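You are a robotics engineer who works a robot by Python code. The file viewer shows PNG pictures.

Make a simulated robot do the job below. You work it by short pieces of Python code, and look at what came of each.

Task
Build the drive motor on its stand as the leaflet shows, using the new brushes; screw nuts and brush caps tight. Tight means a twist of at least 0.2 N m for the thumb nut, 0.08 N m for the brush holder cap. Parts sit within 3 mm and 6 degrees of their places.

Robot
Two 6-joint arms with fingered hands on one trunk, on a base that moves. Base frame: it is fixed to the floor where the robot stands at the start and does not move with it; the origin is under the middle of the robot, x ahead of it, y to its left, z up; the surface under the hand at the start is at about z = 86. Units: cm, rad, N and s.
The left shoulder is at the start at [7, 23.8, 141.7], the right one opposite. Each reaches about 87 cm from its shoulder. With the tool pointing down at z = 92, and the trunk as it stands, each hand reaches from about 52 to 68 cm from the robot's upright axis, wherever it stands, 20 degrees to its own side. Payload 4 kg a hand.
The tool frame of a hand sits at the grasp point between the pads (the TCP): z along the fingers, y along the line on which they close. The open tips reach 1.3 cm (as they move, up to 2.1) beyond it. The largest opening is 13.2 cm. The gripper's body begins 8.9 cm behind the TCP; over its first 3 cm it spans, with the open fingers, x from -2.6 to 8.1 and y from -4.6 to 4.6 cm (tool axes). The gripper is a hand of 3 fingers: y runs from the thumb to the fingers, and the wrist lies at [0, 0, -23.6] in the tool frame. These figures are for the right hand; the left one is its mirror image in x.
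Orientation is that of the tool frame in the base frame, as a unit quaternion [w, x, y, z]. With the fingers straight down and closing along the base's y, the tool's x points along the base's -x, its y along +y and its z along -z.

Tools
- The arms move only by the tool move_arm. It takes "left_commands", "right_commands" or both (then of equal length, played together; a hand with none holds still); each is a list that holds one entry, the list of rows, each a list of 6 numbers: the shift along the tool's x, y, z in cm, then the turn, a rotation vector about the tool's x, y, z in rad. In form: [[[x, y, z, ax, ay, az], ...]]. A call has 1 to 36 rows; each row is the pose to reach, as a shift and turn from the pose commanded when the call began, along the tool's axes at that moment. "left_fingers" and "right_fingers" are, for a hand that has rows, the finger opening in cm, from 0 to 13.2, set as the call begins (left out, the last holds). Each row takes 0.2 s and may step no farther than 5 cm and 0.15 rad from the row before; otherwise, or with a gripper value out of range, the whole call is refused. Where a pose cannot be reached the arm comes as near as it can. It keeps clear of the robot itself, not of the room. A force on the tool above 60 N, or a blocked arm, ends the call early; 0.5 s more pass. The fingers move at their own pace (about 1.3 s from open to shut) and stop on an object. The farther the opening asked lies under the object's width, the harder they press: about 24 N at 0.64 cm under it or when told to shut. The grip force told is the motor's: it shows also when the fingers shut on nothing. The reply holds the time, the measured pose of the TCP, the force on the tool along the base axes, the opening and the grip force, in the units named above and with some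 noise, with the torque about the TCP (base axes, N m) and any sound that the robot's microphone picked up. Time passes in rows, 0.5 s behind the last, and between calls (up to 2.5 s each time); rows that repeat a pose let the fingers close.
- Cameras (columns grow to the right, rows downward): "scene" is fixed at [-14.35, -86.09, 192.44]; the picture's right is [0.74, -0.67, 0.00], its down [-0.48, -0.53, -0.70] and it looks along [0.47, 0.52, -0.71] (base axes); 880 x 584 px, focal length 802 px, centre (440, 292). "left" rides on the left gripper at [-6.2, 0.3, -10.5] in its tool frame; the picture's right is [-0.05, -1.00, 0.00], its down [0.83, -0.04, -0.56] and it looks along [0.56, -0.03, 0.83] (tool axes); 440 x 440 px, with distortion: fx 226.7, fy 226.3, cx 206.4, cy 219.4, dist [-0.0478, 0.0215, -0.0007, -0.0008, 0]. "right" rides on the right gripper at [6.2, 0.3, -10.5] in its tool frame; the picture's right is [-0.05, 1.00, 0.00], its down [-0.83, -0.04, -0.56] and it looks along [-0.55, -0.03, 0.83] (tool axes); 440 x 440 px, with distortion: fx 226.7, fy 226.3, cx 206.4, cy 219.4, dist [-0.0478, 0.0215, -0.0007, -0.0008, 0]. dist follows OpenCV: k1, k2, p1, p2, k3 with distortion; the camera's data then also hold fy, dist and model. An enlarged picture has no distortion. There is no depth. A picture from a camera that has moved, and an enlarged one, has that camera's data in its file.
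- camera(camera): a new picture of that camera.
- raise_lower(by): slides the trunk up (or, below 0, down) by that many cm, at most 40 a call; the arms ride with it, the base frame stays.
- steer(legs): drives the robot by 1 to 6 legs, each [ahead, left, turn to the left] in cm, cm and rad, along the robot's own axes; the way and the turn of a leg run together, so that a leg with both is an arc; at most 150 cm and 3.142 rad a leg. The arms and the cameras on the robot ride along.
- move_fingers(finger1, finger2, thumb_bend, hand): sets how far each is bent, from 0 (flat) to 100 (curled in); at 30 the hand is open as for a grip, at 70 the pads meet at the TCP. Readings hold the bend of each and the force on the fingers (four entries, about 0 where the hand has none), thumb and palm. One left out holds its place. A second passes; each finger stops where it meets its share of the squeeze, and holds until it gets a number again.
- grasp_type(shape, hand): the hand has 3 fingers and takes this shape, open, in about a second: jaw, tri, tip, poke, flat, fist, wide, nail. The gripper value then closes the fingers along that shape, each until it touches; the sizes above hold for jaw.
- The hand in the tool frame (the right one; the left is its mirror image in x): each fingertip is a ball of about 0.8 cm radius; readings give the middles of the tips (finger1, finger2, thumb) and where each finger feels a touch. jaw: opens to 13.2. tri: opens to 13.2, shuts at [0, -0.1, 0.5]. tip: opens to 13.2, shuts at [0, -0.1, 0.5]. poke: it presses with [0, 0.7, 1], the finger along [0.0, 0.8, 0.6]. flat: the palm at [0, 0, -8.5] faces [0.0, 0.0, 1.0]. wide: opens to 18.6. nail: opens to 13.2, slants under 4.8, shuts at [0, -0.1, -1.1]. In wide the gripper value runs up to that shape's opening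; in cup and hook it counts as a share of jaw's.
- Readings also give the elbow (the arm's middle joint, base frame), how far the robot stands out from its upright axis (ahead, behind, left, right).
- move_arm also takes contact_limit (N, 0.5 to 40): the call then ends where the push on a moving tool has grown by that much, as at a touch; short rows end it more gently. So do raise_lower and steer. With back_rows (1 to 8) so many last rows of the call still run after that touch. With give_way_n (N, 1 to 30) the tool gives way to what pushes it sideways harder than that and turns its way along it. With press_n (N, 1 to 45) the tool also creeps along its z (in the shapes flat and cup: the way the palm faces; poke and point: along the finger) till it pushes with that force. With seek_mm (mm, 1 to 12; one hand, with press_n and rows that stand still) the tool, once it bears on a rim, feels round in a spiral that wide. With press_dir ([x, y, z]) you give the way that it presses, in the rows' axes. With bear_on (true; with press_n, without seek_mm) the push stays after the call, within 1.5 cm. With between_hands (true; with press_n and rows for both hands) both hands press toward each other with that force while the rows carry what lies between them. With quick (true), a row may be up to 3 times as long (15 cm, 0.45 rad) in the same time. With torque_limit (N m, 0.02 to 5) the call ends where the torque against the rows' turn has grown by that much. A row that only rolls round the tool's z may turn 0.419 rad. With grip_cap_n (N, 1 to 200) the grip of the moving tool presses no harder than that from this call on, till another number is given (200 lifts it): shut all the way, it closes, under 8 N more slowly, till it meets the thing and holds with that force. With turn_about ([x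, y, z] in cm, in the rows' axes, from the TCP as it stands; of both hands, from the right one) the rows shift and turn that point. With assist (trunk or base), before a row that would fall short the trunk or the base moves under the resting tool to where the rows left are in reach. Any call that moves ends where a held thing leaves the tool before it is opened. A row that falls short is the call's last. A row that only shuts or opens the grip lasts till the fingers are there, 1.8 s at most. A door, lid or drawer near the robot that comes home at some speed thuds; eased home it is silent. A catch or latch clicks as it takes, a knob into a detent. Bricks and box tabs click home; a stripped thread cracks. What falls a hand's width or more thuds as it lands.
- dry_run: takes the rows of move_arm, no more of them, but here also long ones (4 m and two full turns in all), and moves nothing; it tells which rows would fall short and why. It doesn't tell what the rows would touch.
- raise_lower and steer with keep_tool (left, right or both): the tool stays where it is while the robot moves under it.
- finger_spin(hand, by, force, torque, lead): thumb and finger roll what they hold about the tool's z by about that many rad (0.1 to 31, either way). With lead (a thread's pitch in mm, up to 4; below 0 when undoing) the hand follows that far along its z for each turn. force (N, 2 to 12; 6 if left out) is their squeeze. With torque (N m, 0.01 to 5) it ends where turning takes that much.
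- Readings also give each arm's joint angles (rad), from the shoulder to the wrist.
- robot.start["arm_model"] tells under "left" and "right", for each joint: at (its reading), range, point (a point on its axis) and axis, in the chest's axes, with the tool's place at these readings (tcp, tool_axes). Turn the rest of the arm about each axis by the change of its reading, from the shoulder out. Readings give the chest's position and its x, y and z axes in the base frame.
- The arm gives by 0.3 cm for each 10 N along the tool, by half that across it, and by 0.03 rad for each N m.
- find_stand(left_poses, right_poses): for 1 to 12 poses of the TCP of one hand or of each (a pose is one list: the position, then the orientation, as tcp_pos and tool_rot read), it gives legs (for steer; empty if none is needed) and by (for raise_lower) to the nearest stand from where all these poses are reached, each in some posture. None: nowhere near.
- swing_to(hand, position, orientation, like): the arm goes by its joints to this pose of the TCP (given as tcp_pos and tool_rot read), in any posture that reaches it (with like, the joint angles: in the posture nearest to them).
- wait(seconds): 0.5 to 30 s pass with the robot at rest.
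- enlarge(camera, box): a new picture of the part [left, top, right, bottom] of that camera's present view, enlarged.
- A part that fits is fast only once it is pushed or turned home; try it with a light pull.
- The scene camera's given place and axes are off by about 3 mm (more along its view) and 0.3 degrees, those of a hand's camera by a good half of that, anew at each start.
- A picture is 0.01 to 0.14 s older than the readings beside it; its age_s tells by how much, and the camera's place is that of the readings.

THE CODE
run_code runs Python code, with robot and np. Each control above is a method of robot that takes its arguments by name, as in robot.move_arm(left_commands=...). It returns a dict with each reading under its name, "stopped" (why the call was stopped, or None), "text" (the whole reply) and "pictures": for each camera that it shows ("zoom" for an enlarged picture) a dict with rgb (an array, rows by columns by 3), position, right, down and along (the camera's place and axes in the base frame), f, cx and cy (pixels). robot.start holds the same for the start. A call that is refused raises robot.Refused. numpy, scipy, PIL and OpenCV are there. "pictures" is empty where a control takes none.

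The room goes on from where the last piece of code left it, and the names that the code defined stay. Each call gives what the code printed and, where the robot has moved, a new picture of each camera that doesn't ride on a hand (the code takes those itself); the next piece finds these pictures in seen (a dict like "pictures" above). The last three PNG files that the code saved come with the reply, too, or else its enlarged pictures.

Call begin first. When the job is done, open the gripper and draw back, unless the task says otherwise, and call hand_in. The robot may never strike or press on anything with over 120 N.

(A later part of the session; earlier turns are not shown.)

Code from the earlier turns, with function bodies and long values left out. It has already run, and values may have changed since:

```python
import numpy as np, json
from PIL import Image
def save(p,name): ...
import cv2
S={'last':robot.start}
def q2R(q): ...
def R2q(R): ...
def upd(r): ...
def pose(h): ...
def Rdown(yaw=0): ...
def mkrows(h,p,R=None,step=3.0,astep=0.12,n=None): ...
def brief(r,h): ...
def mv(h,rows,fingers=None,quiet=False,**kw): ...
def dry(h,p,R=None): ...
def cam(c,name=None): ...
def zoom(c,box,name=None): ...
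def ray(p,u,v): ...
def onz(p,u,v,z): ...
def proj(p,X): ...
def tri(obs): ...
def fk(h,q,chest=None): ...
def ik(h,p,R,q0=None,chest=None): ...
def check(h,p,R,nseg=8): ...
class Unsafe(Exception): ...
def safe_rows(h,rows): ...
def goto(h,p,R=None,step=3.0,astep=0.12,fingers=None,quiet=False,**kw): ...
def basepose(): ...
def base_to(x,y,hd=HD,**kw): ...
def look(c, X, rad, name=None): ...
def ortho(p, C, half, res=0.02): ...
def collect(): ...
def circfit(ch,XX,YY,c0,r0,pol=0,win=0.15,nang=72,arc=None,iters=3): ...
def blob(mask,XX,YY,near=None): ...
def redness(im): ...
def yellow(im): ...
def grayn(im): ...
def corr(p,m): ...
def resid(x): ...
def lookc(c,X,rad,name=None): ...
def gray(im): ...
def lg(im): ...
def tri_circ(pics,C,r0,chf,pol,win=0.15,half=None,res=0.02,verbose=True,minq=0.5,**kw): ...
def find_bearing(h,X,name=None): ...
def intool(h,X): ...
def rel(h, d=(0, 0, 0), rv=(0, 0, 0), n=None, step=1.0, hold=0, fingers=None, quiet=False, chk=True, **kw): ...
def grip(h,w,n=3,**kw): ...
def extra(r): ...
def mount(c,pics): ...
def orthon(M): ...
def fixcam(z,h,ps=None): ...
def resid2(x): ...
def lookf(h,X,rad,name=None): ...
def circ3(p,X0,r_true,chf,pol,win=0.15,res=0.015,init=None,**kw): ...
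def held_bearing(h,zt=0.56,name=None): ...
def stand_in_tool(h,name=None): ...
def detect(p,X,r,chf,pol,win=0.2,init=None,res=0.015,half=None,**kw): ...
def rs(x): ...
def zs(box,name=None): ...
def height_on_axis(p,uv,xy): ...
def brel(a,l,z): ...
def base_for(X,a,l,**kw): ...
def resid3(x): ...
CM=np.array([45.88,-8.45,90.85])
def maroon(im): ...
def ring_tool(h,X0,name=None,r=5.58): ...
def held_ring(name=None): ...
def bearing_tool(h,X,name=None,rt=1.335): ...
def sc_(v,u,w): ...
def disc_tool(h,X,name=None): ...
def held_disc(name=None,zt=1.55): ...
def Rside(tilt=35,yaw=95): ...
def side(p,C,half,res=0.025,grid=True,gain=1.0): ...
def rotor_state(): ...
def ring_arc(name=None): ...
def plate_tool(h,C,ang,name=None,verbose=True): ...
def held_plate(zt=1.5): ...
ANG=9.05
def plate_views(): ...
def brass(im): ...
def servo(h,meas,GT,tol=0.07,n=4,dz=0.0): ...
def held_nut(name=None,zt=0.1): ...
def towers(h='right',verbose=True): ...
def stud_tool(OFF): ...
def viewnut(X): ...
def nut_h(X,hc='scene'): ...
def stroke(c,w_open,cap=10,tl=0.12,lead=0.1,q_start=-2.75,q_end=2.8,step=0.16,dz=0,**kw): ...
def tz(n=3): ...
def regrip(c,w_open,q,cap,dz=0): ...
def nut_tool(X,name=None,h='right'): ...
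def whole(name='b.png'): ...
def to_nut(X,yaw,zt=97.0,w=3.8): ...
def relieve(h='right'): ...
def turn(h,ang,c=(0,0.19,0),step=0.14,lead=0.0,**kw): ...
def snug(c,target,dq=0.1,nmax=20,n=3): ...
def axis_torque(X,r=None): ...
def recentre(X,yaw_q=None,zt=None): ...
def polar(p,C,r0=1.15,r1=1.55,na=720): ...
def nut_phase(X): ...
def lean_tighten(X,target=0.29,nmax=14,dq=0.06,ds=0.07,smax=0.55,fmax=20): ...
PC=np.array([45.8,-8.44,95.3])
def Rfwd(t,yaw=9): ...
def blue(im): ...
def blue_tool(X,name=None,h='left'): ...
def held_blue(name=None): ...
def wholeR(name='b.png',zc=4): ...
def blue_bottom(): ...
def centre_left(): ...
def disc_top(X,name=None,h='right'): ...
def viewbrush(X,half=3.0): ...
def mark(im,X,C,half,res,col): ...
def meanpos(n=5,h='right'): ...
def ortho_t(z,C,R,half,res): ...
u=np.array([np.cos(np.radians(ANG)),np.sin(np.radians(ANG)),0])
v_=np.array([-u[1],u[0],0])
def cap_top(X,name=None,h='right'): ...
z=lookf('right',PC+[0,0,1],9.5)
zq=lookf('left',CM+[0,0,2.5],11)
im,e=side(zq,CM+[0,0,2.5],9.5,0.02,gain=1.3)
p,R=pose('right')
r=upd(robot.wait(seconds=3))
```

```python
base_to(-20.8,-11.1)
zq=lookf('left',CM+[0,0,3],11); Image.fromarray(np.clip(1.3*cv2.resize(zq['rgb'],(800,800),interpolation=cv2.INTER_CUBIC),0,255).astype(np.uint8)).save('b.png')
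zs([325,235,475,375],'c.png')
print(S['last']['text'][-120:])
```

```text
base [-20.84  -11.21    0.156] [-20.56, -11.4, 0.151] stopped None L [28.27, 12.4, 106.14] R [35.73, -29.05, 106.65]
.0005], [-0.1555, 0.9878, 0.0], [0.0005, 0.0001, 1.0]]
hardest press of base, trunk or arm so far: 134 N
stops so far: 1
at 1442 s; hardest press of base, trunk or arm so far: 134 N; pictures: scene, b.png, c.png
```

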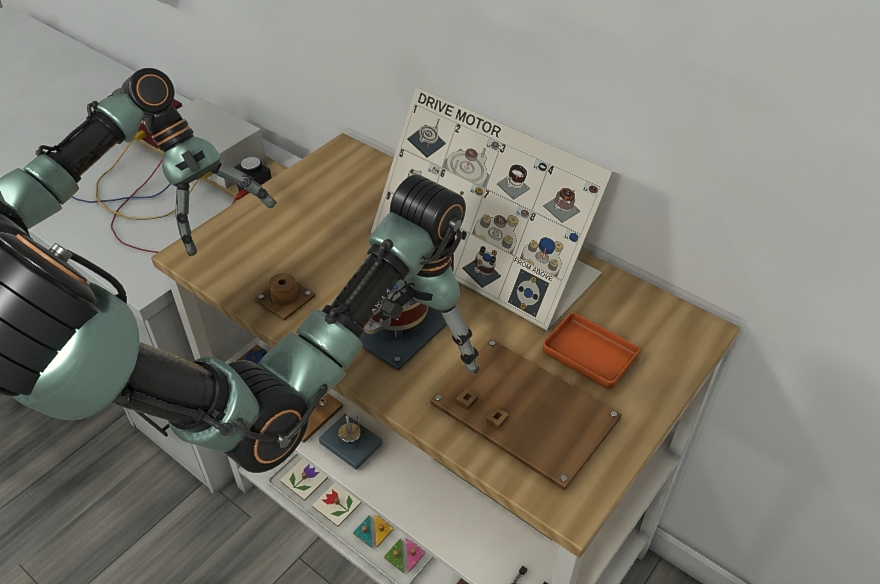

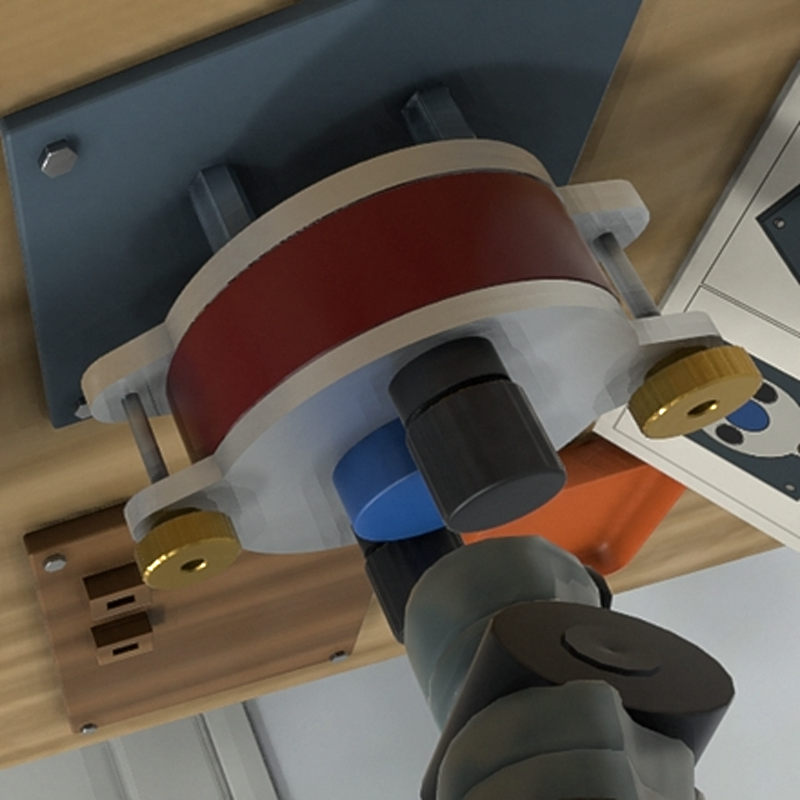

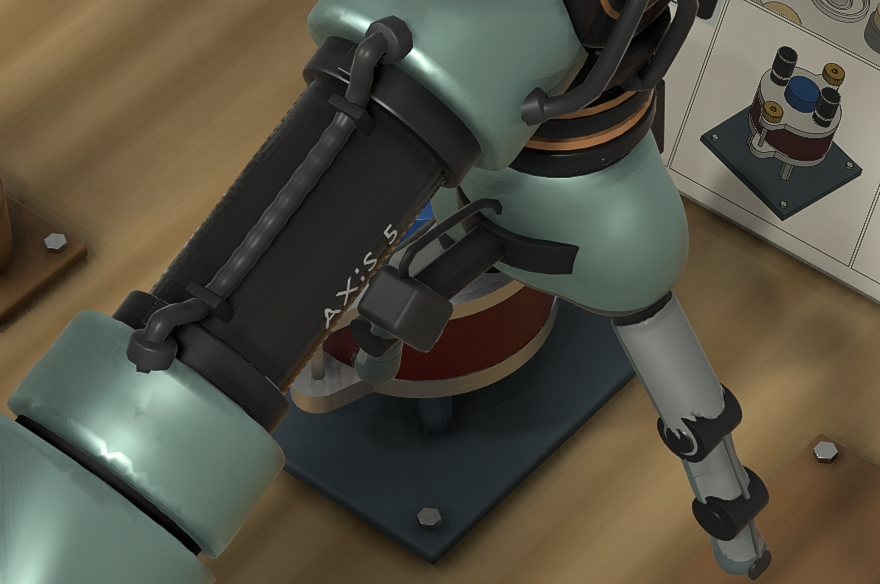

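Request:
hand_in()

```text
Handed in.
```

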